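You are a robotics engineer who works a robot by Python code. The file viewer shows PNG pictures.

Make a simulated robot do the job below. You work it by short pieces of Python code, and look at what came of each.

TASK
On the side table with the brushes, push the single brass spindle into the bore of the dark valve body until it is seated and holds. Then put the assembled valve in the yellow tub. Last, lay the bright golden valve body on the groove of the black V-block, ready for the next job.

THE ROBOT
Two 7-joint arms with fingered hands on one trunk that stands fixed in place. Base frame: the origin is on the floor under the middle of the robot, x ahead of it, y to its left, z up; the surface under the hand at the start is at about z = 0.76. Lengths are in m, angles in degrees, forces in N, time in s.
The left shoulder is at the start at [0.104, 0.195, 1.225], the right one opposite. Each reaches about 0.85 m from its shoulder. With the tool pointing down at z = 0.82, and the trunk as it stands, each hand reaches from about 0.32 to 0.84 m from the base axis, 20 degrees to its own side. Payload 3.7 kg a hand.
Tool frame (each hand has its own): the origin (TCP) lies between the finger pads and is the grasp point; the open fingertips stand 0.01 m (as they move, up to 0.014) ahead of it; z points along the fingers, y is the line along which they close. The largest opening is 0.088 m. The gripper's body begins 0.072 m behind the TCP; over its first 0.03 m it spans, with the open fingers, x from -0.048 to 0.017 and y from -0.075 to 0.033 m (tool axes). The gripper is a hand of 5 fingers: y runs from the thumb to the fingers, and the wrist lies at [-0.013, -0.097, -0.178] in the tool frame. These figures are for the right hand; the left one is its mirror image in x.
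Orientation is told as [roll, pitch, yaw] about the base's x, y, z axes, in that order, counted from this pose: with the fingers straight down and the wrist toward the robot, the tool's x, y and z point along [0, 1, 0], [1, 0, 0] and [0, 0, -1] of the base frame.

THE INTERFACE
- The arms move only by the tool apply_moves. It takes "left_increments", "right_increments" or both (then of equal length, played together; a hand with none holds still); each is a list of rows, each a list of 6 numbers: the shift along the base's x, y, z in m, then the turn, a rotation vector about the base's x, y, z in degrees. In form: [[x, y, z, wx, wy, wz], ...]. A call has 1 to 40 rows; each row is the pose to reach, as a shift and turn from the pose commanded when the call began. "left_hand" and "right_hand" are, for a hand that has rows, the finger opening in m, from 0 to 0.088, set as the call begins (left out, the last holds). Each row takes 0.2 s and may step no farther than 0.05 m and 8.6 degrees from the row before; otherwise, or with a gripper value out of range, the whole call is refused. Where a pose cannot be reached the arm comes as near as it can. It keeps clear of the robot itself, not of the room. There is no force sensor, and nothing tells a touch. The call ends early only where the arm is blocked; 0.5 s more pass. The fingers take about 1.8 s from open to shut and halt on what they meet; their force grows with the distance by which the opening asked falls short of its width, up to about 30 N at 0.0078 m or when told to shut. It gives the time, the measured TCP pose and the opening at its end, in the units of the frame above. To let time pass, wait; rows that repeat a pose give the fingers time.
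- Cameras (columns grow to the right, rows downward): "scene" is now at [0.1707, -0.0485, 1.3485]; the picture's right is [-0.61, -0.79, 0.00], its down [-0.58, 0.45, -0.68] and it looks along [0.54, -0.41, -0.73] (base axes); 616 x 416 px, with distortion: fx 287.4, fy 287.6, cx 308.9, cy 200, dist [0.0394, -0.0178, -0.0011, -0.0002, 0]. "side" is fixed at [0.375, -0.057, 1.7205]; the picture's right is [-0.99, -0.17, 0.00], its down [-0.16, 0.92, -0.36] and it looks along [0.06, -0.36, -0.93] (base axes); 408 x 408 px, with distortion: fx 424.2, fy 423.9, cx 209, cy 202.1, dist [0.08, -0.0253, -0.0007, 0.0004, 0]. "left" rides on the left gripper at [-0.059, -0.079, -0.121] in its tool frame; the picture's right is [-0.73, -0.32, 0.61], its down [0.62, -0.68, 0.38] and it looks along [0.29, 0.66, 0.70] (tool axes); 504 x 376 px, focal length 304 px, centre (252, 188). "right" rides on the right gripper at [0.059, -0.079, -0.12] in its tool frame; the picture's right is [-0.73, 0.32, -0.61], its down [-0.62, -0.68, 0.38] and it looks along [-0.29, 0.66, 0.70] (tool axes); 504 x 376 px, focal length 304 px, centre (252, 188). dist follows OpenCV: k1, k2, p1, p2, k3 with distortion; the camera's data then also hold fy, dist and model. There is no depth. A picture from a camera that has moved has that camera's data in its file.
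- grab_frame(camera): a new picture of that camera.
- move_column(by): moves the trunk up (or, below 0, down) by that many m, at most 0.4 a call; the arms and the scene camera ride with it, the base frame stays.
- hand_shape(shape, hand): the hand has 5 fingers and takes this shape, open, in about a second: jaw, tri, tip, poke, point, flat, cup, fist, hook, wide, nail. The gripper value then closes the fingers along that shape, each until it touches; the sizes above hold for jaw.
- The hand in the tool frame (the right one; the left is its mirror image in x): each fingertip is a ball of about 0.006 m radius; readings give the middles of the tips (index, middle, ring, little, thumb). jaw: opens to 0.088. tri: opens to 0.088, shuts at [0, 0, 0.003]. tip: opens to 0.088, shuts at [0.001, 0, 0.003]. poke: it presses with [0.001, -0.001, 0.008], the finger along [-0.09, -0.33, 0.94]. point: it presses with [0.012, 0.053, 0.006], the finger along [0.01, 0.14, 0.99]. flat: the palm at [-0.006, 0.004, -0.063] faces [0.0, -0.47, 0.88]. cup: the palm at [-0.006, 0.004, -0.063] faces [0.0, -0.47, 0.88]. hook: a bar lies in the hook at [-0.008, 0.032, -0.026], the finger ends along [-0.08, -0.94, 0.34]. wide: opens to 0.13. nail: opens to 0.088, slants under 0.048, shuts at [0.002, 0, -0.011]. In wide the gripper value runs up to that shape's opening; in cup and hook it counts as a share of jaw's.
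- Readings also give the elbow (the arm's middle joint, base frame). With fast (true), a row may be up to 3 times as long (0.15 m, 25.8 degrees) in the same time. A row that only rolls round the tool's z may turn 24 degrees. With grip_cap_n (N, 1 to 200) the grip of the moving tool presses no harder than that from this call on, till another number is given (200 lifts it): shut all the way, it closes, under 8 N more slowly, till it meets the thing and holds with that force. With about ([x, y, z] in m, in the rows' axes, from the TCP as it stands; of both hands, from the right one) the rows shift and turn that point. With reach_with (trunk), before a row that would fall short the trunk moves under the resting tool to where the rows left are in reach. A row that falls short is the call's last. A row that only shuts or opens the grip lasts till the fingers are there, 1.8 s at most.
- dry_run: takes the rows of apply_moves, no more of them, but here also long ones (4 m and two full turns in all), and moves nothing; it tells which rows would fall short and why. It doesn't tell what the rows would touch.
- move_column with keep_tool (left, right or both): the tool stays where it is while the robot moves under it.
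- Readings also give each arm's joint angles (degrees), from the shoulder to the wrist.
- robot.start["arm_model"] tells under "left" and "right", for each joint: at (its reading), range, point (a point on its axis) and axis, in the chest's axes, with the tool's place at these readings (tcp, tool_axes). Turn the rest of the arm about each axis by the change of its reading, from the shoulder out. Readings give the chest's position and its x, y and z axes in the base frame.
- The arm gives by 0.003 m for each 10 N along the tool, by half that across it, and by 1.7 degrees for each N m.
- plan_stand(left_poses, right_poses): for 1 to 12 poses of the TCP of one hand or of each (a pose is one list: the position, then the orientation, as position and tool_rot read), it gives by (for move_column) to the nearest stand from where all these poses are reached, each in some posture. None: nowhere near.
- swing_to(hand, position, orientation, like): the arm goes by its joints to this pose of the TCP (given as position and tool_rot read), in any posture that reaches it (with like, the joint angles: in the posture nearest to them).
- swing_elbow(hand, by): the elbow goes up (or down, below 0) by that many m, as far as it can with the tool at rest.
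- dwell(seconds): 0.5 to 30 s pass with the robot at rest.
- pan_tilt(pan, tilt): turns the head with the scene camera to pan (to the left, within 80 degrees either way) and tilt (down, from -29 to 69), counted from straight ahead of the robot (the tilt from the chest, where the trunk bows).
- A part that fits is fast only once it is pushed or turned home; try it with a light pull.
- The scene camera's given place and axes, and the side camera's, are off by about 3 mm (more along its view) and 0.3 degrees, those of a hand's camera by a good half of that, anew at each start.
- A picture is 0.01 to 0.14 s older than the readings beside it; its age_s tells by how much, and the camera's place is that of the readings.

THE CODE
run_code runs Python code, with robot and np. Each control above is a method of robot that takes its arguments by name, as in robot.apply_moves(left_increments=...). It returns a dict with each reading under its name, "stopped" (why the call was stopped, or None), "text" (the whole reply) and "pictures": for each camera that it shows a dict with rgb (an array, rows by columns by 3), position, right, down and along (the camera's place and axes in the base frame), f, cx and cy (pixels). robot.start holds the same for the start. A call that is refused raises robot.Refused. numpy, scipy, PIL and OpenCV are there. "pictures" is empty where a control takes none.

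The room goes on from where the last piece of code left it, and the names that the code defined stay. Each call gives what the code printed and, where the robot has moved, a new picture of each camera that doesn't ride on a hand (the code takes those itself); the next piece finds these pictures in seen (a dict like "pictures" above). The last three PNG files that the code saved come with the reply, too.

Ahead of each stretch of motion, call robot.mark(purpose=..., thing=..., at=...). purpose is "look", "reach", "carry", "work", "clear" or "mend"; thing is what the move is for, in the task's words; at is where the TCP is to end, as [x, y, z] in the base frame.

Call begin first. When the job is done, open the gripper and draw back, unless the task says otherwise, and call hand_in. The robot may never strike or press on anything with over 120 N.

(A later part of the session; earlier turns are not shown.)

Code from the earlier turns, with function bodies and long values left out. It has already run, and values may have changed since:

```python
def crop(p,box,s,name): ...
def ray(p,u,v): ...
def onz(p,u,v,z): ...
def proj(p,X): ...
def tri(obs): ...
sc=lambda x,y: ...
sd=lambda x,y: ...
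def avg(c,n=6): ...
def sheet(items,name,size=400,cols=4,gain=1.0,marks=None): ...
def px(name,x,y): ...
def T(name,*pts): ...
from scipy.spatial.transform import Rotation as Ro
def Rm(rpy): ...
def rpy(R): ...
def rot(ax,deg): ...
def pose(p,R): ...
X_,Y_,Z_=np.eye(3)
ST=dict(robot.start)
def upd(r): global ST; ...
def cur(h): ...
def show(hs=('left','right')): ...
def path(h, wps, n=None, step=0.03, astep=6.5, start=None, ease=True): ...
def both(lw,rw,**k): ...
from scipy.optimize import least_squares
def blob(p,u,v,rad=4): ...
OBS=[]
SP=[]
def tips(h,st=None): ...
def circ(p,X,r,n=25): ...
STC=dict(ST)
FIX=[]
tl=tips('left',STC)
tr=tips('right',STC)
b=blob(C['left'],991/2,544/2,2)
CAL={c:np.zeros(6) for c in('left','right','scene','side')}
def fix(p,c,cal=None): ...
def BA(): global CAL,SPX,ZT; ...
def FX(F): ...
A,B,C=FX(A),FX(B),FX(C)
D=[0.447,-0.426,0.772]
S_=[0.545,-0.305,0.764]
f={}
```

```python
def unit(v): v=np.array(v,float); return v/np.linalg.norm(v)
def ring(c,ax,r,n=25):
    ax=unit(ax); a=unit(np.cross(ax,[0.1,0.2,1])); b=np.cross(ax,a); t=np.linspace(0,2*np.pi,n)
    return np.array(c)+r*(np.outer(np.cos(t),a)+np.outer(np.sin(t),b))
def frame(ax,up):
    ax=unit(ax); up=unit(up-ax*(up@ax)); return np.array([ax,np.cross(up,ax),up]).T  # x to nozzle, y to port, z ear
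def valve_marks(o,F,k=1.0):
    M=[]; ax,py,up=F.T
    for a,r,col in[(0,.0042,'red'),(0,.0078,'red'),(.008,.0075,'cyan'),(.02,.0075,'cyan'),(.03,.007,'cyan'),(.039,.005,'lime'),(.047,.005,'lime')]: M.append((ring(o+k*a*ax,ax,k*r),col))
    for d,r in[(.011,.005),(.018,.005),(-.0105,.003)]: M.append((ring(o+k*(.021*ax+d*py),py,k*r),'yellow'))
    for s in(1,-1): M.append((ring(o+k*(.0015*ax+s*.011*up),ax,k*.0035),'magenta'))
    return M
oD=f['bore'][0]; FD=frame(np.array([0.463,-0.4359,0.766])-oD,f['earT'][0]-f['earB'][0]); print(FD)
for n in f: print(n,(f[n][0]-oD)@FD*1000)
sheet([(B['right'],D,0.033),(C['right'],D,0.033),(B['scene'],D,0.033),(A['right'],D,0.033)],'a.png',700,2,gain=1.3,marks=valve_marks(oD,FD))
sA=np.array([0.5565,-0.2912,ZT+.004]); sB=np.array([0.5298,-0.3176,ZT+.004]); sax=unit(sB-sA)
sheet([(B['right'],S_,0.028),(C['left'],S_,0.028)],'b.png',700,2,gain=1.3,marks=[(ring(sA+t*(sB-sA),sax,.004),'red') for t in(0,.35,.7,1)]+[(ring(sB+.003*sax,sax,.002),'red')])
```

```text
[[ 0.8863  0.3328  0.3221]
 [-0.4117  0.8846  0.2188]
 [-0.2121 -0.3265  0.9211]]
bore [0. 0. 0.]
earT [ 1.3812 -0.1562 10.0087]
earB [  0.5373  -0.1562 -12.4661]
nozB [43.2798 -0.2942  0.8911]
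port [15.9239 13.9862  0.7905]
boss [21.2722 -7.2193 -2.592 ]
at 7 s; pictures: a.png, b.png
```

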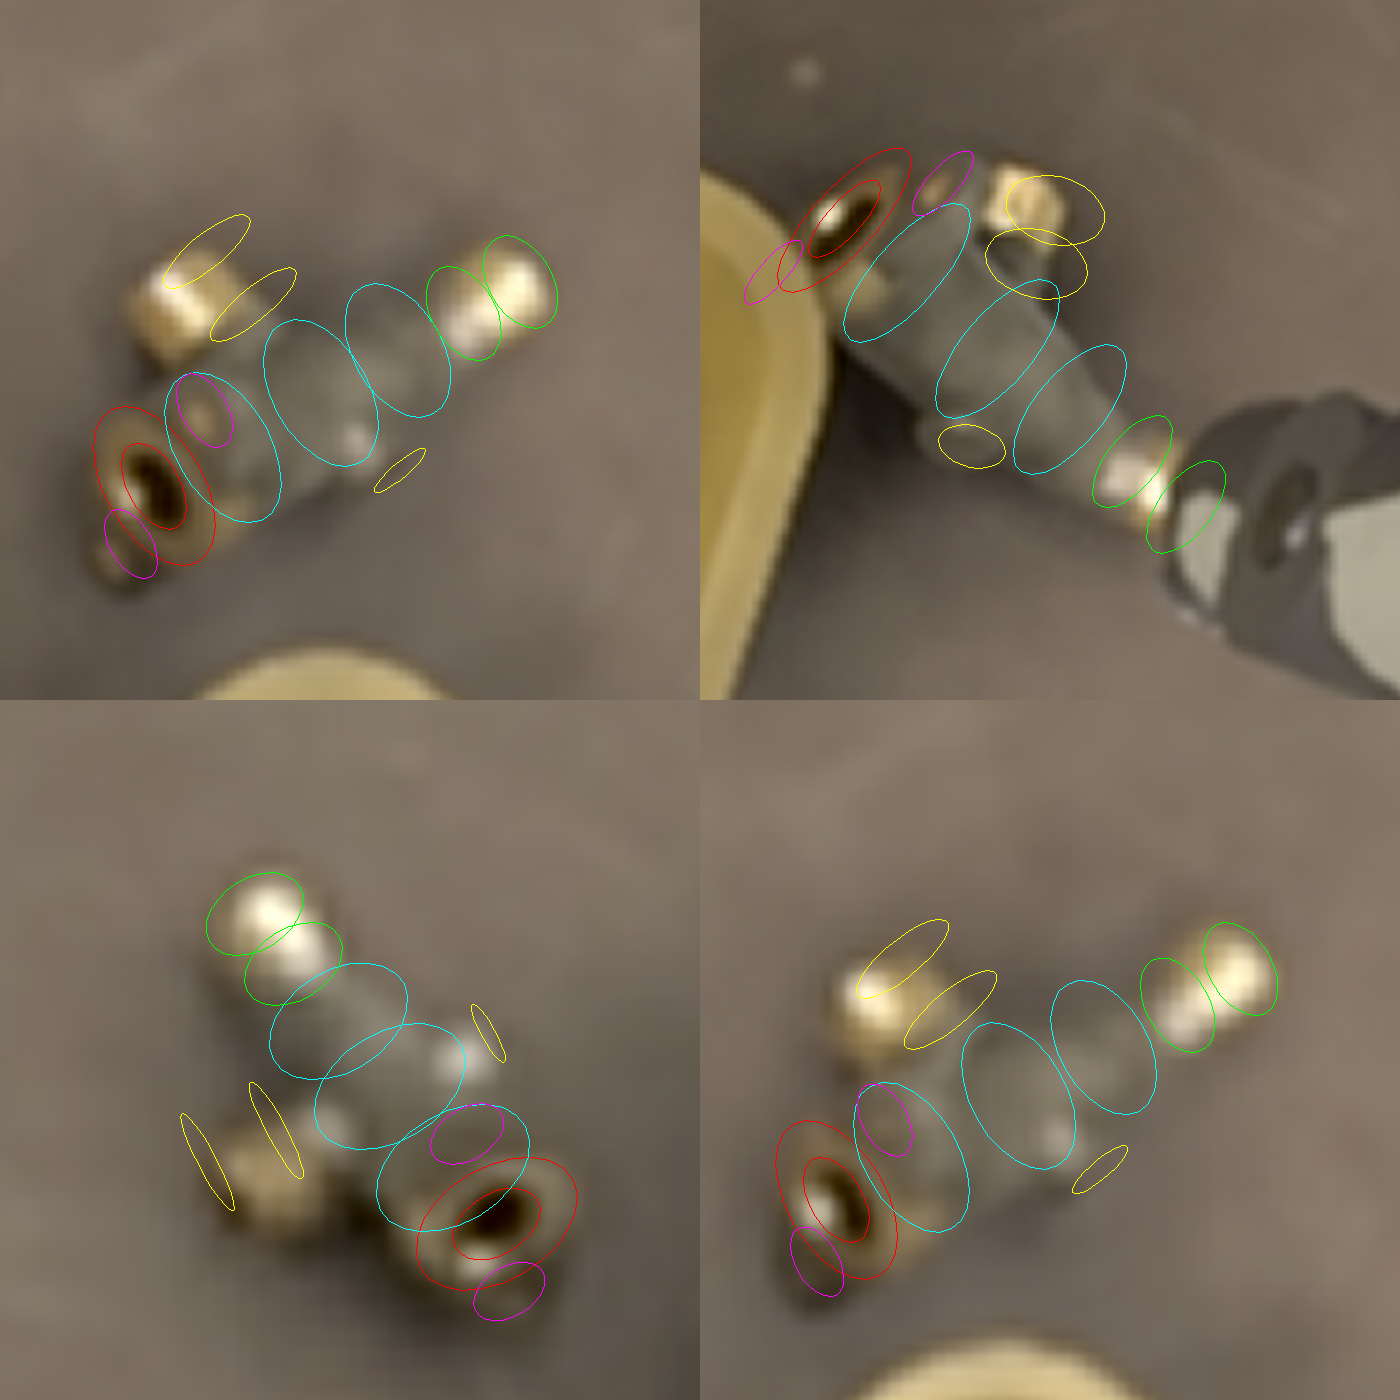

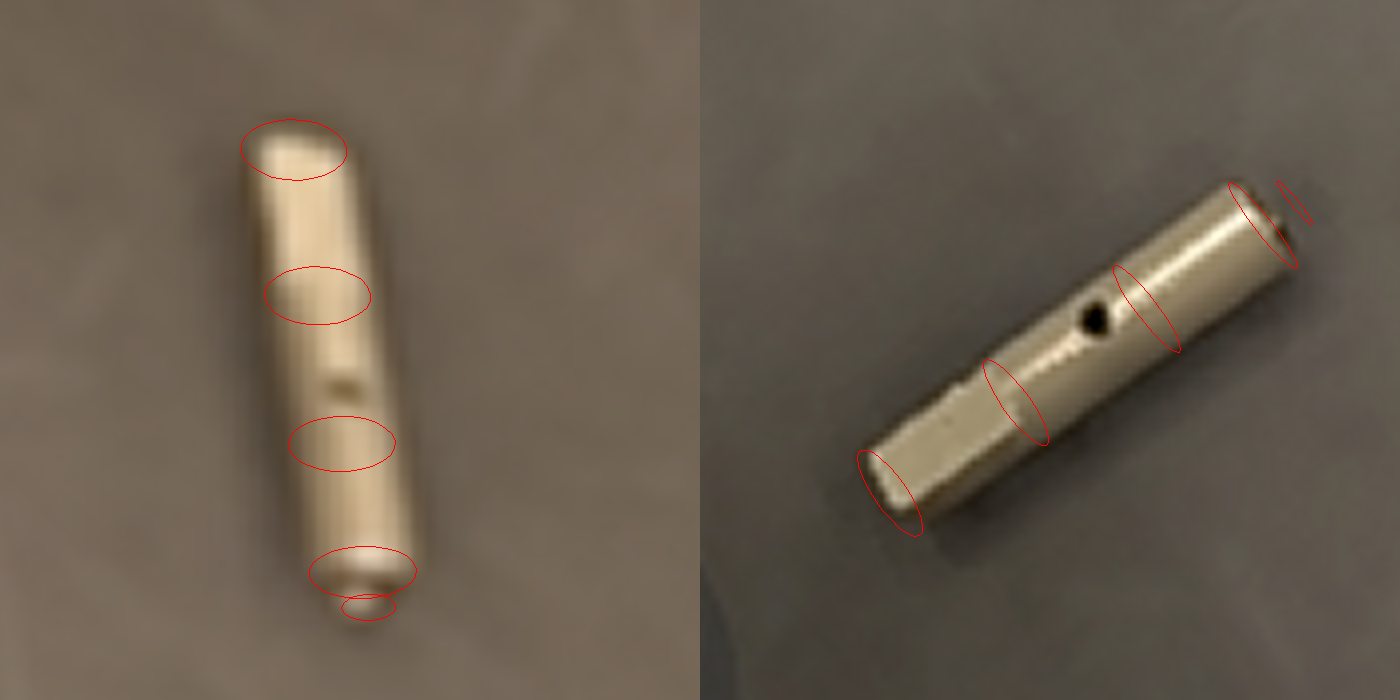

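```python
def Rxz(x,zhint):
    x=unit(x); z=unit(np.array(zhint,float)-x*(np.array(zhint,float)@x)); return np.array([x,np.cross(z,x),z]).T
RgR=Rxz(-FD[:,0],[0,0,-1]); pgR=oD+0.0345*FD[:,0]-RgR@[0,0,0.003]+[0,0,0.0005]
RgL=Rxz(-sax,[0,0,-1]); gl=sA+0.006*sax; gl[2]=ZT+0.004; pgL=gl-RgL@[-0.0023,0,-0.0113]
print(pose(pgR,RgR),pose(pgL,RgL))
print('tub',[onz(B['right'],x/2,y/2,0.807) for x,y in[(345,485),(385,500),(455,578),(310,505),(135,715)]])
print('edge',[onz(*q,0.76) for q in[(C['right'],0,143),(C['right'],290,65),(C['scene'],228,268),(C['scene'],450,293)]])
def row(h,p,R):
    p0,Ra=cur(h); return [float(a) for a in np.r_[np.array(p)-p0,Ro.from_matrix(R@Ra.T).as_rotvec(degrees=True)]]
def mate(M,psi,el,tl,tr,gap):
    base=Rm([0,0,psi])@rot(Y_,el); RL=base@rot(X_,-tl); RR=base@rot(X_,-tr); x=base[:,0]
    return (M+gap*x-RL@[-0.036,0,-0.009],RL),(M-RR@[0.0345,0,0.003],RR)
M=np.array([0.52,-0.33,0.87])
for psi in(-15,5,25):
  for tl,tr in((40,-30),(-30,40),(55,-15),(-15,55)):
    L=[(pgL,RgL),(pgL+[0,0,.07],RgL)];Rr=[(pgR,RgR),(pgR+[0,0,.07],RgR)]
    for g in(0.05,0,-0.028):
        a,b=mate(M,psi,0,tl,tr,g);L.append(a);Rr.append(b)
    t=robot.dry_run(left_increments=[row('left',*a) for a in L],right_increments=[row('right',*a) for a in Rr])['text']
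    print(psi,tl,tr,'wristL',(L[-1][1]@[0.013,-0.097,-0.178]).round(2),[l for l in t.split('\n') if 'fingertips' not in l])
```

```text
[0.45563780370957113, -0.4324797547901804, 0.7713317027635963, 12.245247078285773, 0.0, 65.08189883247545] [0.5538689655714795, -0.2938014722439304, 0.7523542022961494, 0.0, 0.0, -45.32370152492019]
tub [array([ 0.41 , -0.43 ,  0.807]), array([ 0.4149, -0.4487,  0.807 ]), array([ 0.4046, -0.4964,  0.807 ]), array([ 0.3949, -0.4225,  0.807 ]), array([ 0.3077, -0.4142,  0.807 ])]
edge [array([ 0.3235, -0.3605,  0.76  ]), array([ 0.5884, -0.0952,  0.76  ]), array([ 0.5835, -0.0962,  0.76  ]), array([ 0.304 , -0.3777,  0.76  ])]
-15 40 -30 wristL [-0.18  0.06  0.07] ['right hand would fall short: row 3, 4, 5 (row 3: joint 2, 7 at its end (1 is at the shoulder); short by 0.015 m and 12.0 degrees; another posture of the arm reaches the last pose; with reach_with the robot looks for a place from which the rows are in reach)']
-15 -30 40 wristL [0.01 0.01 0.2 ] ['left hand would fall short: row 4, 5 (row 4: joint 2 at its end (1 is at the shoulder); short by 0.016 m and 0.0 degrees; no clear posture reaches the last pose from here; it does with the tool turned by [-12.0, -8.0, 5.0] degrees about the base axes; with reach_with the robot looks for a place from which the rows are in reach)']
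-15 55 -15 wristL [-0.19  0.06  0.02] ['every row is in reach']
-15 -15 55 wristL [-0.04  0.02  0.2 ] ['left hand would fall short: row 5 (row 5: joint 2 at its end (1 is at the shoulder); short by 0.024 m and 0.0 degrees; no clear posture reaches the last pose from here; it does with the tool turned by [-13.0, -8.0, 3.0] degrees about the base axes; with reach_with the robot looks for a place from which the rows are in reach)']
5 40 -30 wristL [-0.19 -0.    0.07] ['left hand would fall short: row 4, 5 (row 4: joint 2 at its end (1 is at the shoulder); short by 0.03 m and 0.0 degrees; no clear posture reaches the last pose from here; it does with the tool turned by [-14.0, -23.0, -14.0] degrees about the base axes; with reach_with the robot looks for a place from which the rows are in reach)', 'right hand would fall short: row 3, 4, 5 (row 3: joint 2, 7 at its end (1 is at the shoulder); short by 0.006 m and 4.0 degrees; another posture of the arm reaches the last pose; with reach_with the robot looks for a place from which the rows are in reach)']
5 -30 40 wristL [0.   0.01 0.2 ] ['left hand would fall short: row 4, 5 (row 4: joint 2 at its end (1 is at the shoulder); short by 0.01 m and 0.0 degrees; no clear posture reaches the last pose from here; it does with the tool turned by [-13.0, -1.0, 7.0] degrees about the base axes; with reach_with the robot looks for a place from which the rows are in reach)']
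5 55 -15 wristL [-0.2  -0.    0.02] ["left hand would fall short: row 4, 5 (row 4: the arm would meet the robot's body; short by 0.033 m and 0.0 degrees; no clear posture reaches the last pose from here; it does with the tool turned by [-17.0, -1.0, -25.0] degrees about the base axes; with reach_with the robot looks for a place from which the rows are in reach)"]
5 -15 55 wristL [-0.05  0.01  0.2 ] ['left hand would fall short: row 4, 5 (row 4: joint 2 at its end (1 is at the shoulder); short by 0.013 m and 0.0 degrees; no clear posture reaches the last pose from here; it does with the tool turned by [-14.0, -1.0, 4.0] degrees about the base axes; with reach_with the robot looks for a place from which the rows are in reach)']
25 40 -30 wristL [-0.18 -0.07  0.07] ['left hand would fall short: row 3, 4, 5 (row 3: joint 2 at its end (1 is at the shoulder); short by 0.031 m and 28.0 degrees; no clear posture reaches the last pose from here; with reach_with the robot looks for a place from which the rows are in reach)']
25 -30 40 wristL [-0.    0.01  0.2 ] ['left hand would fall short: row 4, 5 (row 4: joint 2 at its end (1 is at the shoulder); short by 0.013 m and 0.0 degrees; no clear posture reaches the last pose from here; it does with the tool turned by [-12.0, -5.0, 7.0] degrees about the base axes; with reach_with the robot looks for a place from which the rows are in reach)']
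25 55 -15 wristL [-0.19 -0.07  0.02] ['left hand would fall short: row 3, 4, 5 (row 3: joint 2 at its end (1 is at the shoulder); short by 0.027 m and 28.0 degrees; no clear posture reaches the last pose from here; with reach_with the robot looks for a place from which the rows are in reach)']
25 -15 55 wristL [-0.05 -0.01  0.2 ] ['left hand would fall short: row 4, 5 (row 4: joint 2 at its end (1 is at the shoulder); short by 0.039 m and 0.0 degrees; no clear posture reaches the last pose from here; it does with the tool turned by [-26.0, -12.0, 8.0] degrees about the base axes; with reach_with the robot looks for a place from which the rows are in reach)']
at 7 s; pictures: scene, side
```

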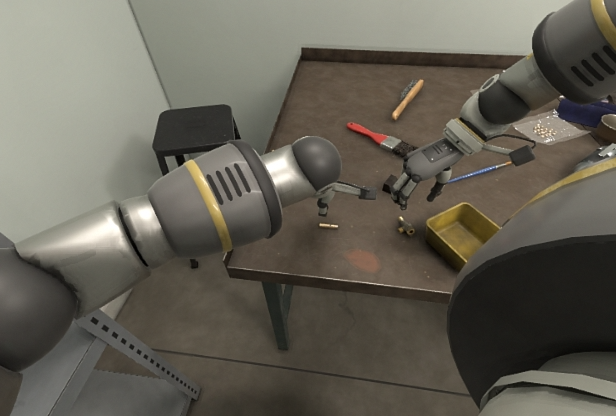

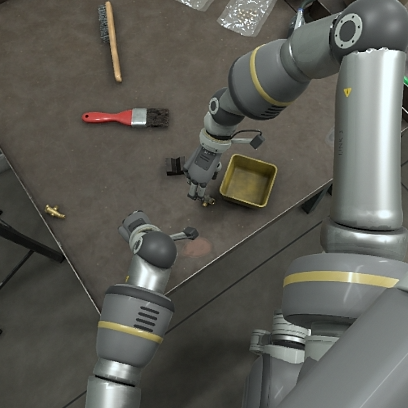

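```python
AM=robot.start['arm_model']
def FK(h,q,st=None):
    st=st or ST; m=AM[h]; Rr=np.eye(3); t=np.zeros(3); pts=[]
    for i in range(7):
        a=np.array(m['axis'][i]); p=np.array(m['point'][i]); pts.append(Rr@p+t)
        Ri=rot(a,q[i]-m['at'][i]); t=Rr@(p-Ri@p)+t; Rr=Rr@Ri
    Cx=np.array(st['chest axes']).T; c=np.array(st['chest position'])
    return c+Cx@(Rr@np.array(m['tcp'])+t),Cx@Rr@np.array(m['tool_axes']).T,c+np.array(pts)@Cx.T
for h in('left','right'):
    p,R,pts=FK(h,ST[h+'_joint angles']); print(p,rpy(R),pts[3],ST[h+'_elbow'])
def IK(h,p,R,q0=None):
    lo,hi=np.array(AM[h]['range']).T; q0=np.array(ST[h+'_joint angles'] if q0 is None else q0,float)
    def res(q):
        a,b,_=FK(h,q); m=np.minimum(q-lo,hi-q)
        return np.r_[(a-p)*1000,Ro.from_matrix(b@R.T).as_rotvec(degrees=True)*3,np.clip(25-m,0,None)*0.05,(q-q0)*0.004]
    s=least_squares(res,np.clip(q0,lo+.1,hi-.1),bounds=(lo,hi),max_nfev=40); q=s.x
    return q,np.linalg.norm(s.fun[:6]),np.minimum(q-lo,hi-q).min()
def ang(Ra,Rb): return np.degrees(Ro.from_matrix(Ra@Rb.T).magnitude())
import time; t0=time.time()
M=np.array([0.57,-0.23,0.87])
for psi in(-25,-10,5,20):
  for tl,tr in((35,-35),(-35,35),(50,-20),(-20,50)):
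    a,b=mate(M,psi,0,tl,tr,-0.028)
    ql,el_,ml=IK('left',*a); qr,er,mr=IK('right',*b)
    print(psi,tl,tr,'turn',round(ang(a[1],RgL)),round(ang(b[1],RgR)),'L',ql.round(),round(el_,1),round(ml),'R',qr.round(),round(er,1),round(mr))
print(time.time()-t0)
```

```text
[ 0.5525 -0.3003  0.8248] [  0.3309   0.0712 -46.0349] [0.4875 0.0853 1.0227] [0.4879, 0.0873, 1.0202]
[ 0.4407 -0.4263  0.8503] [ 0.3922  0.3553 66.0274] [ 0.2351 -0.4864  1.2777] [0.2348, -0.4884, 1.2732]
-25 35 -35 turn 40 92 L [ 88.   0. -95. 105. -12. -82.  84.] 0.0 23 R [-22. 128.  29. 114. 100. -56.  72.] 0.0 19
-25 -35 35 turn 40 99 L [109. -16. -89.  61.  80. -88.  52.] 0.0 7 R [ 42.  60. -49. 144. -25. -96.  85.] 3.4 0
-25 50 -20 turn 54 90 L [  85.    1. -100.  103.  -32.  -80.   92.] 0.0 24 R [-21. 124.  31. 126.  75. -58.  92.] 0.0 18
-25 -20 50 turn 28 106 L [108. -10. -89.  78.  65. -82.  63.] 0.0 13 R [ 42.  60. -60. 140. -48. -95.  91.] 0.0 4
-10 35 -35 turn 49 79 L [ 77.  -7. -88.  99. -23. -94.  78.] 0.1 16 R [-22. 132.  27. 112. 104. -53.  55.] 0.1 15
-10 -35 35 turn 49 86 L [109. -15. -89.  63.  79. -88.  68.] 0.0 8 R [ 36.  73. -43. 144. -21. -73.  89.] 1.0 0
-10 50 -20 turn 61 76 L [ 72.  -6. -92.  96. -42. -90.  83.] 0.0 17 R [-21. 124.  29. 123.  77. -52.  74.] 0.0 21
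-10 -20 50 turn 40 93 L [108. -11. -89.  78.  63. -87.  79.] 0.0 12 R [ 27.  69. -45. 140. -48. -72.  98.] 0.0 4
5 35 -35 turn 61 66 L [  95.  -17. -103.   90.   -0. -112.  104.] 0.0 3 R [-27. 131.  34. 109. 103. -56.  40.] 0.1 16
5 -35 35 turn 61 73 L [109. -13. -89.  66.  79. -89.  85.] 0.0 10 R [ 23.  82. -30. 140. -21. -49.  94.] 0.0 4
5 50 -20 turn 70 62 L [ 59. -15. -81.  86. -58. -94.  76.] 0.0 8 R [-18. 127.  25. 120.  83. -44.  56.] 0.0 20
5 -20 50 turn 54 82 L [109. -12. -91.  77.  65. -90.  94.] 0.0 11 R [ 22.  79. -38. 136. -53. -53. 113.] 0.0 8
20 35 -35 turn 73 55 L [ 104.  -23. -109.   82.   21. -115.  120.] 16.8 0 R [-29. 132.  36. 107. 104. -56.  25.] 0.0 15
20 -35 35 turn 73 61 L [109. -12. -89.  69.  79. -90. 101.] 0.0 11 R [ 24.  89. -31. 133. -31. -27. 106.] 0.0 11
20 50 -20 turn 81 49 L [  70.  -23.  -90.   73.  -47. -113.   86.] 2.8 0 R [-19. 128.  25. 117.  90. -40.  35.] 0.0 19
20 -20 50 turn 68 71 L [112. -14. -94.  75.  70. -92. 110.] 0.0 9 R [ 28.  86. -43. 129. 109.  38. -45.] 0.0 15
6.568092107772827
at 7 s; pictures: none, as the robot has not moved
```

```python
pgR=oD+0.0355*FD[:,0]-RgR@[0,0,0.003]+[0,0,0.0005]
robot.mark(purpose='reach',thing='brass spindle and dark valve body',at=[float(a) for a in pgR])
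mv=both([(pgL+[0,0,0.04],RgL),(pgL+[0,0,0.016],RgL)],[(pgR+[0.002,0,0.045],RgR),(pgR+[0,0,0.016],RgR)],step=0.014,astep=3)
print(len(mv['left_increments']))
r=upd(robot.apply_moves(**mv,right_hand=0.03)); show()
def snap(cs=('left','right','scene'),n=6): return FX({c:avg(c,n) for c in cs})
E=snap(); STE=dict(ST)
print(ST['left_fingertips'],ST['right_fingertips'])
tl=tips('left');tr=tips('right')
print('R tips in valve frame',((tr[[0,1,4]]-oD)@FD*1000))
print('L tips',(tl[[0,4]]-sA)@np.array([sax,np.cross(Z_,sax),Z_]).T*1000)
smarks=[(ring(sA+t*(sB-sA),sax,.004),'red') for t in(0,.35,.7,1)]
sheet([(E['right'],D,0.04)],'a.png',900,1,gain=1.4,marks=valve_marks(oD,FD)[:7]+[(circ(E['right'],t,.0057),'white') for t in tr[[0,1,4]]])
sheet([(E['left'],S_,0.04)],'b.png',900,1,gain=1.4,marks=smarks+[(circ(E['left'],t,.0057),'white') for t in tl[[0,4]]])
```

```text
8
t 8.9 stopped None
left [0.5556, -0.2929, 0.7679] [0.3, -0.1, -45.6] 0.0212 nail J [91.4, -13.2, -93.2, 75.9, 35.3, -62.2, 53.0] elb [0.4674, 0.0909, 0.9766]
right [0.4571, -0.4333, 0.7868] [12.1, -0.2, 65.1] 0.0292 tri J [-7.5, 114.8, -21.0, 96.8, -4.2, 46.9, 67.3] elb [0.2846, -0.5034, 1.2077]
[[-0.0021, 0.0162, -0.0106], [0.0081, -0.0033, -0.0394], [0.021, -0.0063, -0.0461], [0.0308, -0.0076, -0.0524], [-0.0026, -0.0161, -0.0121]] [[0.0064, 0.0201, 0.0039], [-0.007, 0.0207, 0.003], [-0.0207, -0.0058, -0.0464], [-0.0305, -0.0064, -0.0517], [0.0002, -0.0224, 0.0035]]
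R tips in valve frame [[ 26.3356  13.7815  20.9174]
 [ 39.7327  14.0446  22.0037]
 [ 32.5792 -26.3624   6.9769]]
L tips [[  4.0687  16.747   14.8629]
 [  4.4208 -15.5577  16.3039]]
at 9 s; pictures: scene, side, a.png, b.png
```

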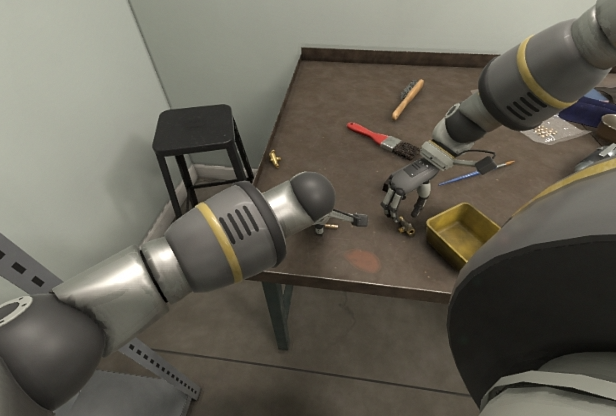

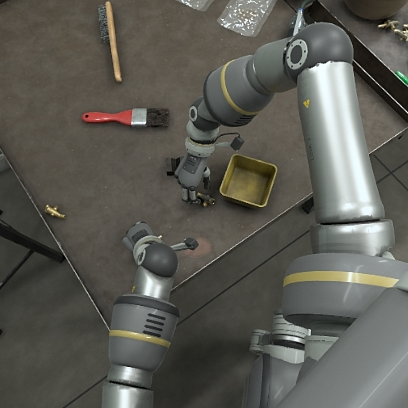

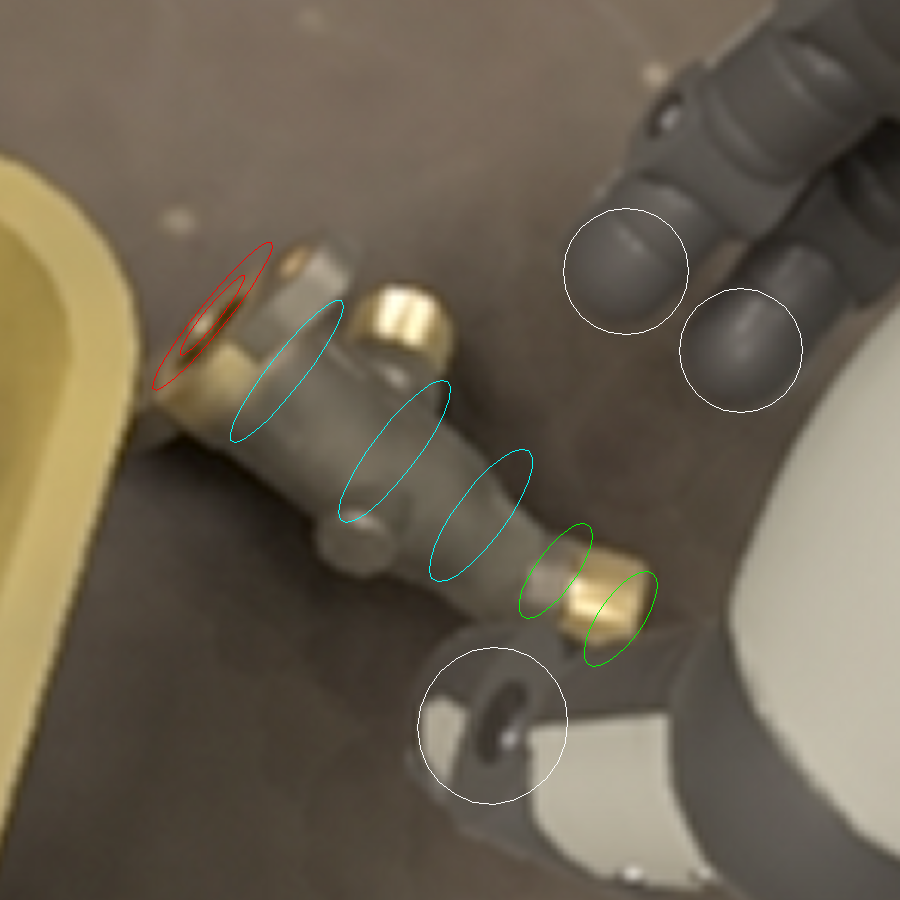

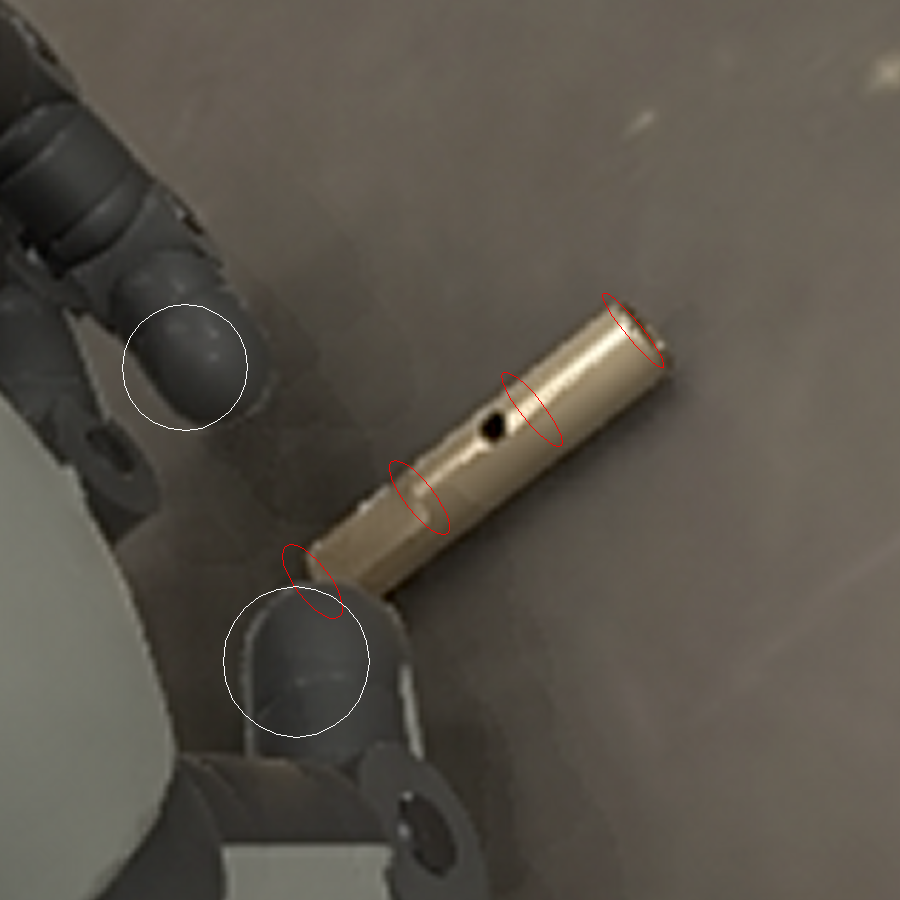

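```python
g=robot.grab_frame(camera='left'); print(g.keys()); print(g['text'])
for nm,F,st in(('A',A,robot.start),('C',C,STC),('E',E,STE)):
  for h in('left','right'):
    p=F[h]['raw']; R=Rm(st[h+'_tool_rot']); print(nm,h,(p['position']-st[h+'_position'])@R,p['along']@R,p['right']@R,p['position'])
print(r['pictures'].keys())
for h in('left','right'):
    if h in r['pictures']: print(r['pictures'][h]['position'])
print(robot.dry_run(left_increments=[[0,0,0,0,0,0]],right_increments=[[0,0,0,0,0,0]])['text'])
print(tips('left'))
```

```text
dict_keys(['stopped', 'text', 'taken', 'pictures'])
taken
A left [-0.0595 -0.0781 -0.1235] [0.2904 0.656  0.6967] [-0.727  -0.3223  0.6064] [ 0.4119 -0.154   1.2823]
A right [ 0.0588 -0.0782 -0.1224] [-0.2884  0.6568  0.6968] [-0.7257  0.3247 -0.6064] [ 0.2995 -0.3732  1.1883]
C left [-0.0581 -0.0785 -0.1228] [0.2909 0.6568 0.6958] [-0.7241 -0.3242  0.6087] [ 0.4561 -0.284   0.9468]
C right [ 0.0588 -0.0783 -0.1211] [-0.2887  0.6571  0.6963] [-0.7263  0.3234 -0.6065] [ 0.3567 -0.4728  0.9722]
E left [-0.0596 -0.0784 -0.1218] [0.2894 0.6539 0.6992] [-0.7281 -0.3238  0.6042] [ 0.4576 -0.2789  0.8892]
E right [ 0.0585 -0.0786 -0.1214] [-0.2881  0.6568  0.6968] [-0.7267  0.3238 -0.6059] [ 0.395  -0.4916  0.9175]
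dict_keys([])
every row is in reach
left fingertips at the last pose, as now bent (base frame): [[0.565, -0.307, 0.78], [0.558, -0.286, 0.808], [0.565, -0.275, 0.815], [0.571, -0.267, 0.821], [0.542, -0.284, 0.781]]
right fingertips at the last pose, as now bent (base frame): [[0.458, -0.412, 0.784], [0.471, -0.416, 0.782], [0.482, -0.451, 0.827], [0.49, -0.456, 0.831], [0.447, -0.453, 0.784]]
[[ 0.5654 -0.306   0.7785]
 [ 0.5589 -0.285   0.8073]
 [ 0.566  -0.2738  0.8141]
 [ 0.572  -0.266   0.8204]
 [ 0.5424 -0.2832  0.78  ]]
at 9 s; pictures: scene, side
```

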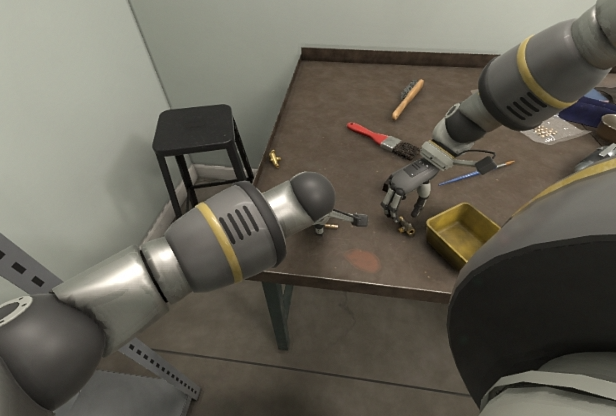

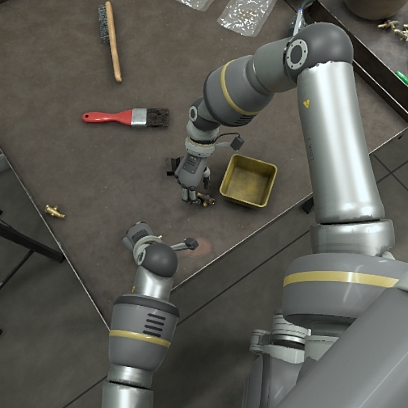

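```python
MOUNT={}
for h in('left','right'):
    R=Rm(STC[h+'_tool_rot']); p=C[h]
    MOUNT[h]=dict(position=(p['position']-STC[h+'_position'])@R,right=p['right']@R,down=p['down']@R,along=p['along']@R)
print(MOUNT)
def tcam(p,h): q=dict(p); q.update(MOUNT[h]); return q
def bcam(p,h,pos,R):
    q=dict(p); m=MOUNT[h]; q['position']=pos+R@m['position']
    for k in('right','down','along'): q[k]=R@m[k]
    return q
pl=bcam(E['left'],'left',*cur('left')); pr=bcam(E['right'],'right',*cur('right'))
tl=tips('left');tr=tips('right')
sheet([(pr,D,0.04)],'a.png',900,1,gain=1.4,marks=valve_marks(oD,FD)[:7]+[(circ(pr,t,.0057),'white') for t in tr[[0,1,4]]])
sheet([(pl,S_,0.04)],'b.png',900,1,gain=1.4,marks=smarks+[(circ(pl,t,.0057),'white') for t in tl[[0,4]]])
```

```text
{'left': {'position': array([-0.0606, -0.0814, -0.1211]), 'right': array([-0.7246, -0.3285,  0.6058]), 'down': array([ 0.6261, -0.681 ,  0.3797]), 'along': array([0.2878, 0.6545, 0.6991])}, 'right': {'position': array([ 0.0581, -0.0794, -0.123 ]), 'right': array([-0.7256,  0.3225, -0.6079]), 'down': array([-0.6236, -0.6815,  0.3829]), 'along': array([-0.2909,  0.6569,  0.6956])}}
at 9 s; pictures: a.png, b.png
```

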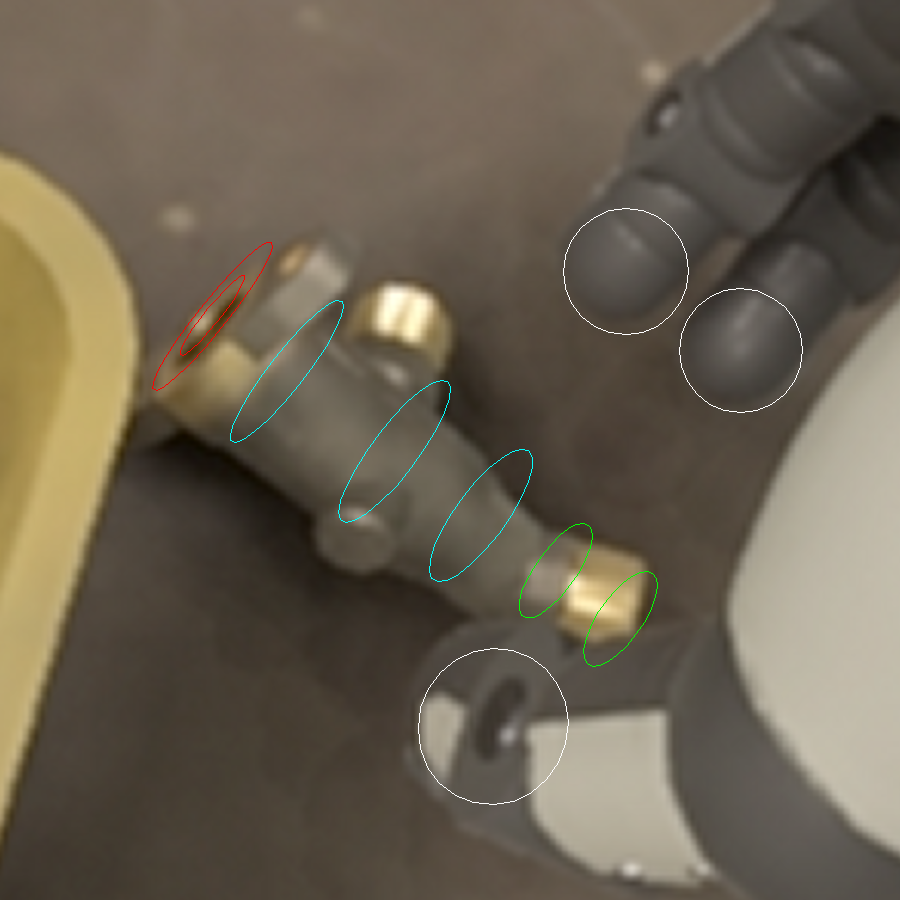

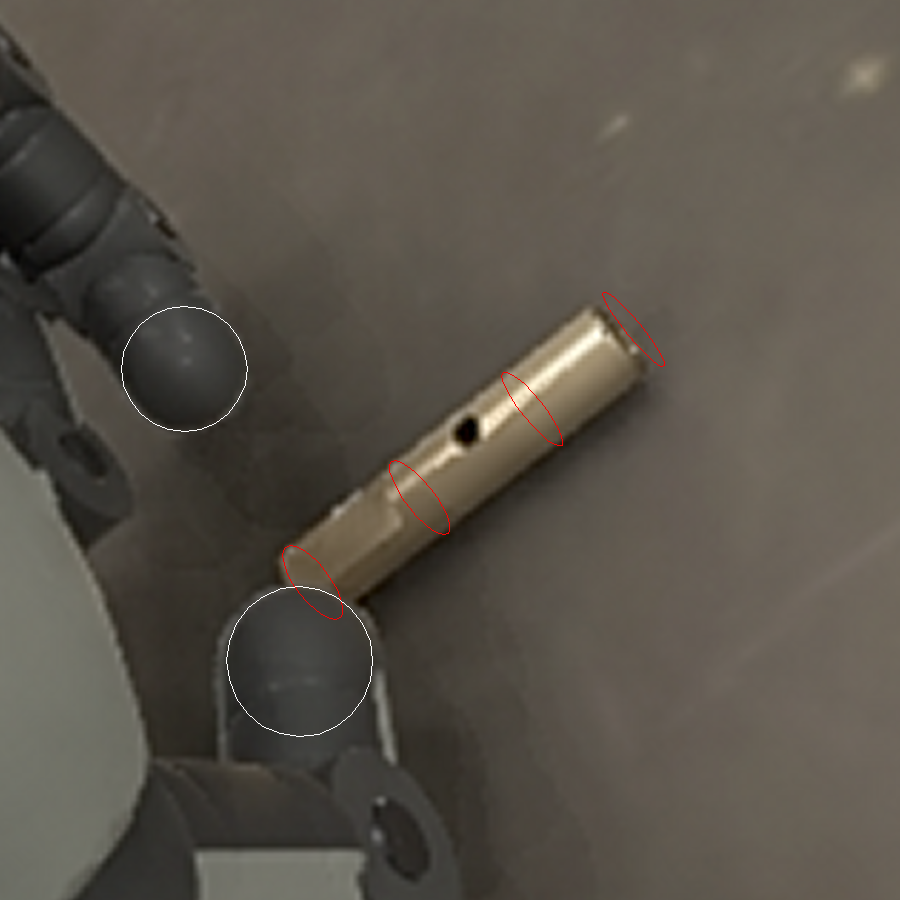

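```python
CMD={'left':[pgL+[0,0,0.016],RgL],'right':[pgR+[0,0,0.016],RgR]}
def go(**k):
    r=upd(robot.apply_moves(**k))
    for h in('left','right'):
        if h+'_increments' in k:
            a=np.array(k[h+'_increments'][-1],float); CMD[h]=[CMD[h][0]+a[:3],Ro.from_rotvec(a[3:],degrees=True).as_matrix()@CMD[h][1]]
    if r['stopped']: print('STOPPED',r['text'])
    return r
def cur(h): return CMD[h][0].copy(),CMD[h][1].copy()
dn=lambda zs:[[0,0,z,0,0,0] for z in zs]
go(left_increments=dn([-.007,-.013,-.016]),right_increments=dn([-.007,-.013,-.016])); show()
go(left_increments=dn([0]),right_increments=dn([0]),left_hand=0,right_hand=0,grip_cap_n=5); show()
print(ST['left_fingertips'],ST['right_fingertips'])
def handviews(F,r=0.04,size=800,name='a.png',marks=None):
    sheet([(tcam(F['left'],'left'),[-0.015,0,-0.009],r),(tcam(F['right'],'right'),[0.012,0,0.003],r)],name,size,2,gain=1.4,marks=marks)
F1=snap(); handviews(F1)
```

```text
t 9.9 stopped None
left [0.5543, -0.2939, 0.7544] [0.3, -0.2, -45.6] 0.0213 nail J [90.0, -13.4, -93.9, 74.3, 34.0, -60.6, 52.9] elb [0.4682, 0.0872, 0.9687]
right [0.456, -0.4332, 0.7721] [12.1, -0.2, 65.1] 0.0293 tri J [-11.7, 113.1, -17.5, 95.2, -5.1, 46.3, 67.0] elb [0.2861, -0.5047, 1.1969]
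t 11.4 stopped None
left [0.5539, -0.2937, 0.7539] [0.3, -0.2, -45.6] 0.006 nail J [90.0, -13.4, -93.9, 74.4, 34.0, -60.7, 52.9] elb [0.4682, 0.0872, 0.9687]
right [0.4563, -0.4328, 0.7722] [12.1, -0.2, 65.1] 0.0043 tri J [-11.6, 113.2, -17.6, 95.3, -5.1, 46.2, 67.0] elb [0.2861, -0.5047, 1.1969]
[[-0.004, 0.0069, -0.0114], [0.0078, -0.0035, -0.0411], [0.0213, -0.0066, -0.0479], [0.0296, -0.0063, -0.0537], [-0.0023, -0.0095, -0.0122]] [[0.0085, 0.0056, 0.0044], [-0.0066, 0.0091, 0.0028], [-0.0212, -0.0059, -0.0479], [-0.031, -0.0075, -0.0533], [0.0, -0.0104, 0.0018]]
at 11 s; pictures: scene, side, a.png
```

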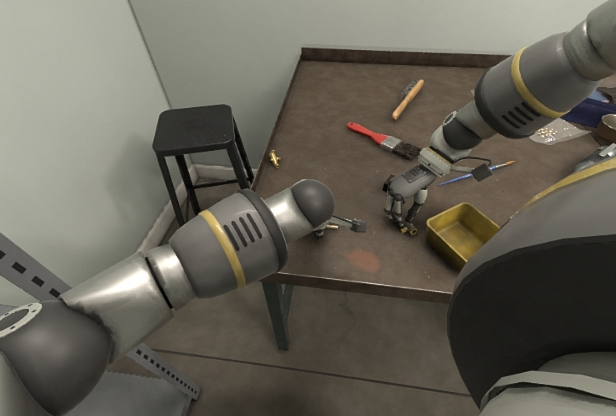

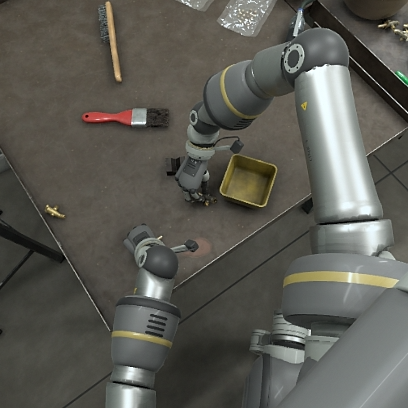

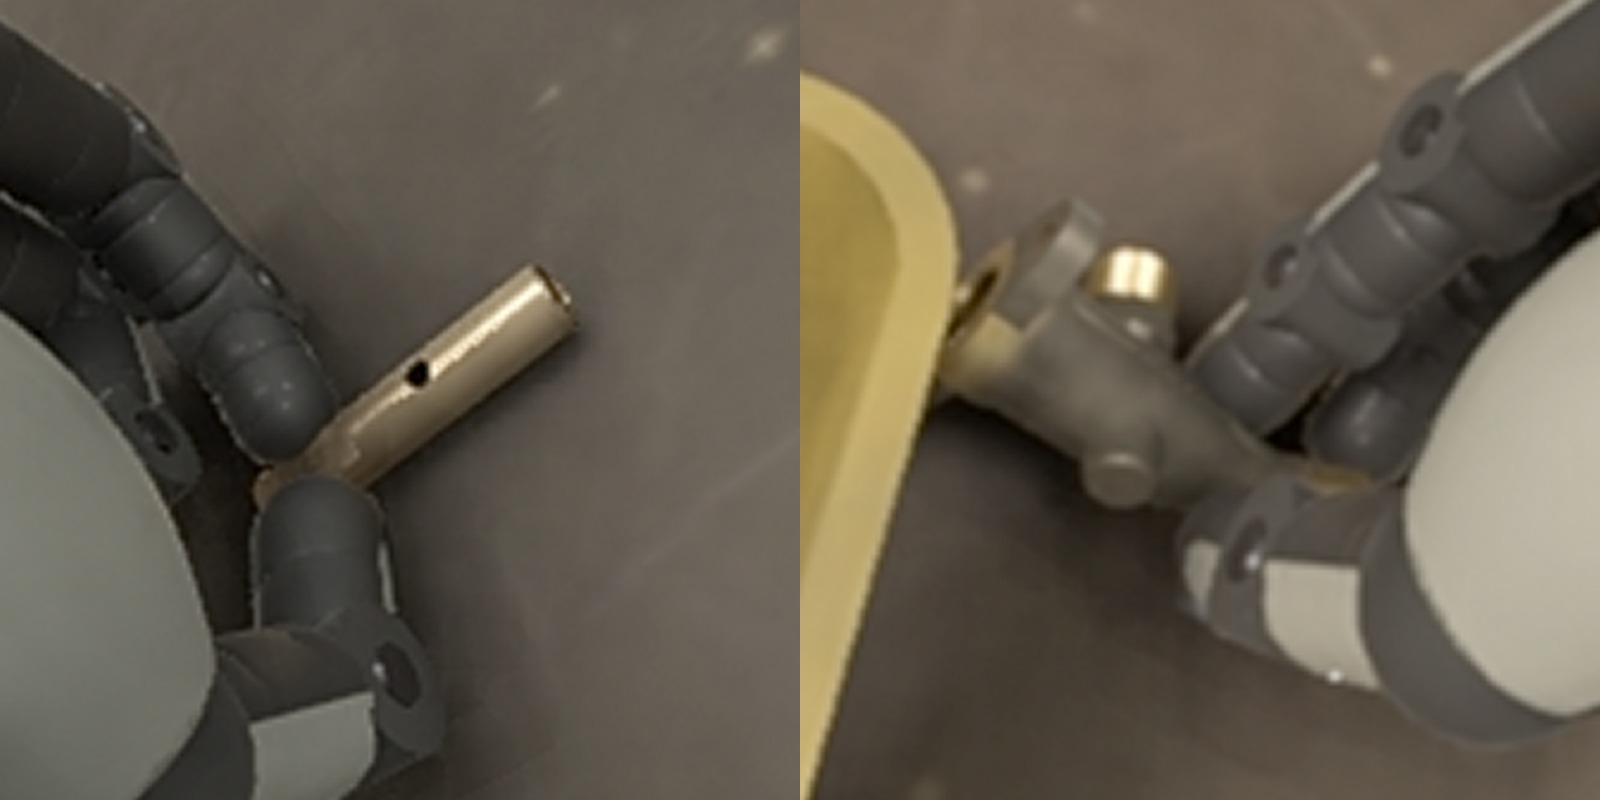

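```python
pr=bcam(F1['right'],'right',*cur('right'))
tr=CMD['right'][0]+np.array(ST['right_fingertips'])@CMD['right'][1].T
print((tr[[0,1,4]]-oD)@FD*1000, tr[[0,1,4]])
sheet([(pr,D,0.035),(F1['scene'],D,0.035)],'a.png',800,2,gain=1.4,marks=valve_marks(oD,FD)+[(circ(pr,t,.0057),'white') for t in tr[[0,1,4]]])
sheet([(pr,D,0.035),(F1['scene'],D,0.035),(bcam(E['right'],'right',pgR+[0,0,.016],RgR),D,0.035),(E['scene'],D,0.035)],'b.png',700,2,gain=1.4)
```

```text
[[ 26.894    5.5827   1.0121]
 [ 41.994    8.3469   3.6895]
 [ 35.394  -10.3665  -1.8833]] [[ 0.4505 -0.4239  0.7686]
 [ 0.4657 -0.4271  0.767 ]
 [ 0.4518 -0.4422  0.7694]]
at 11 s; pictures: a.png, b.png
```

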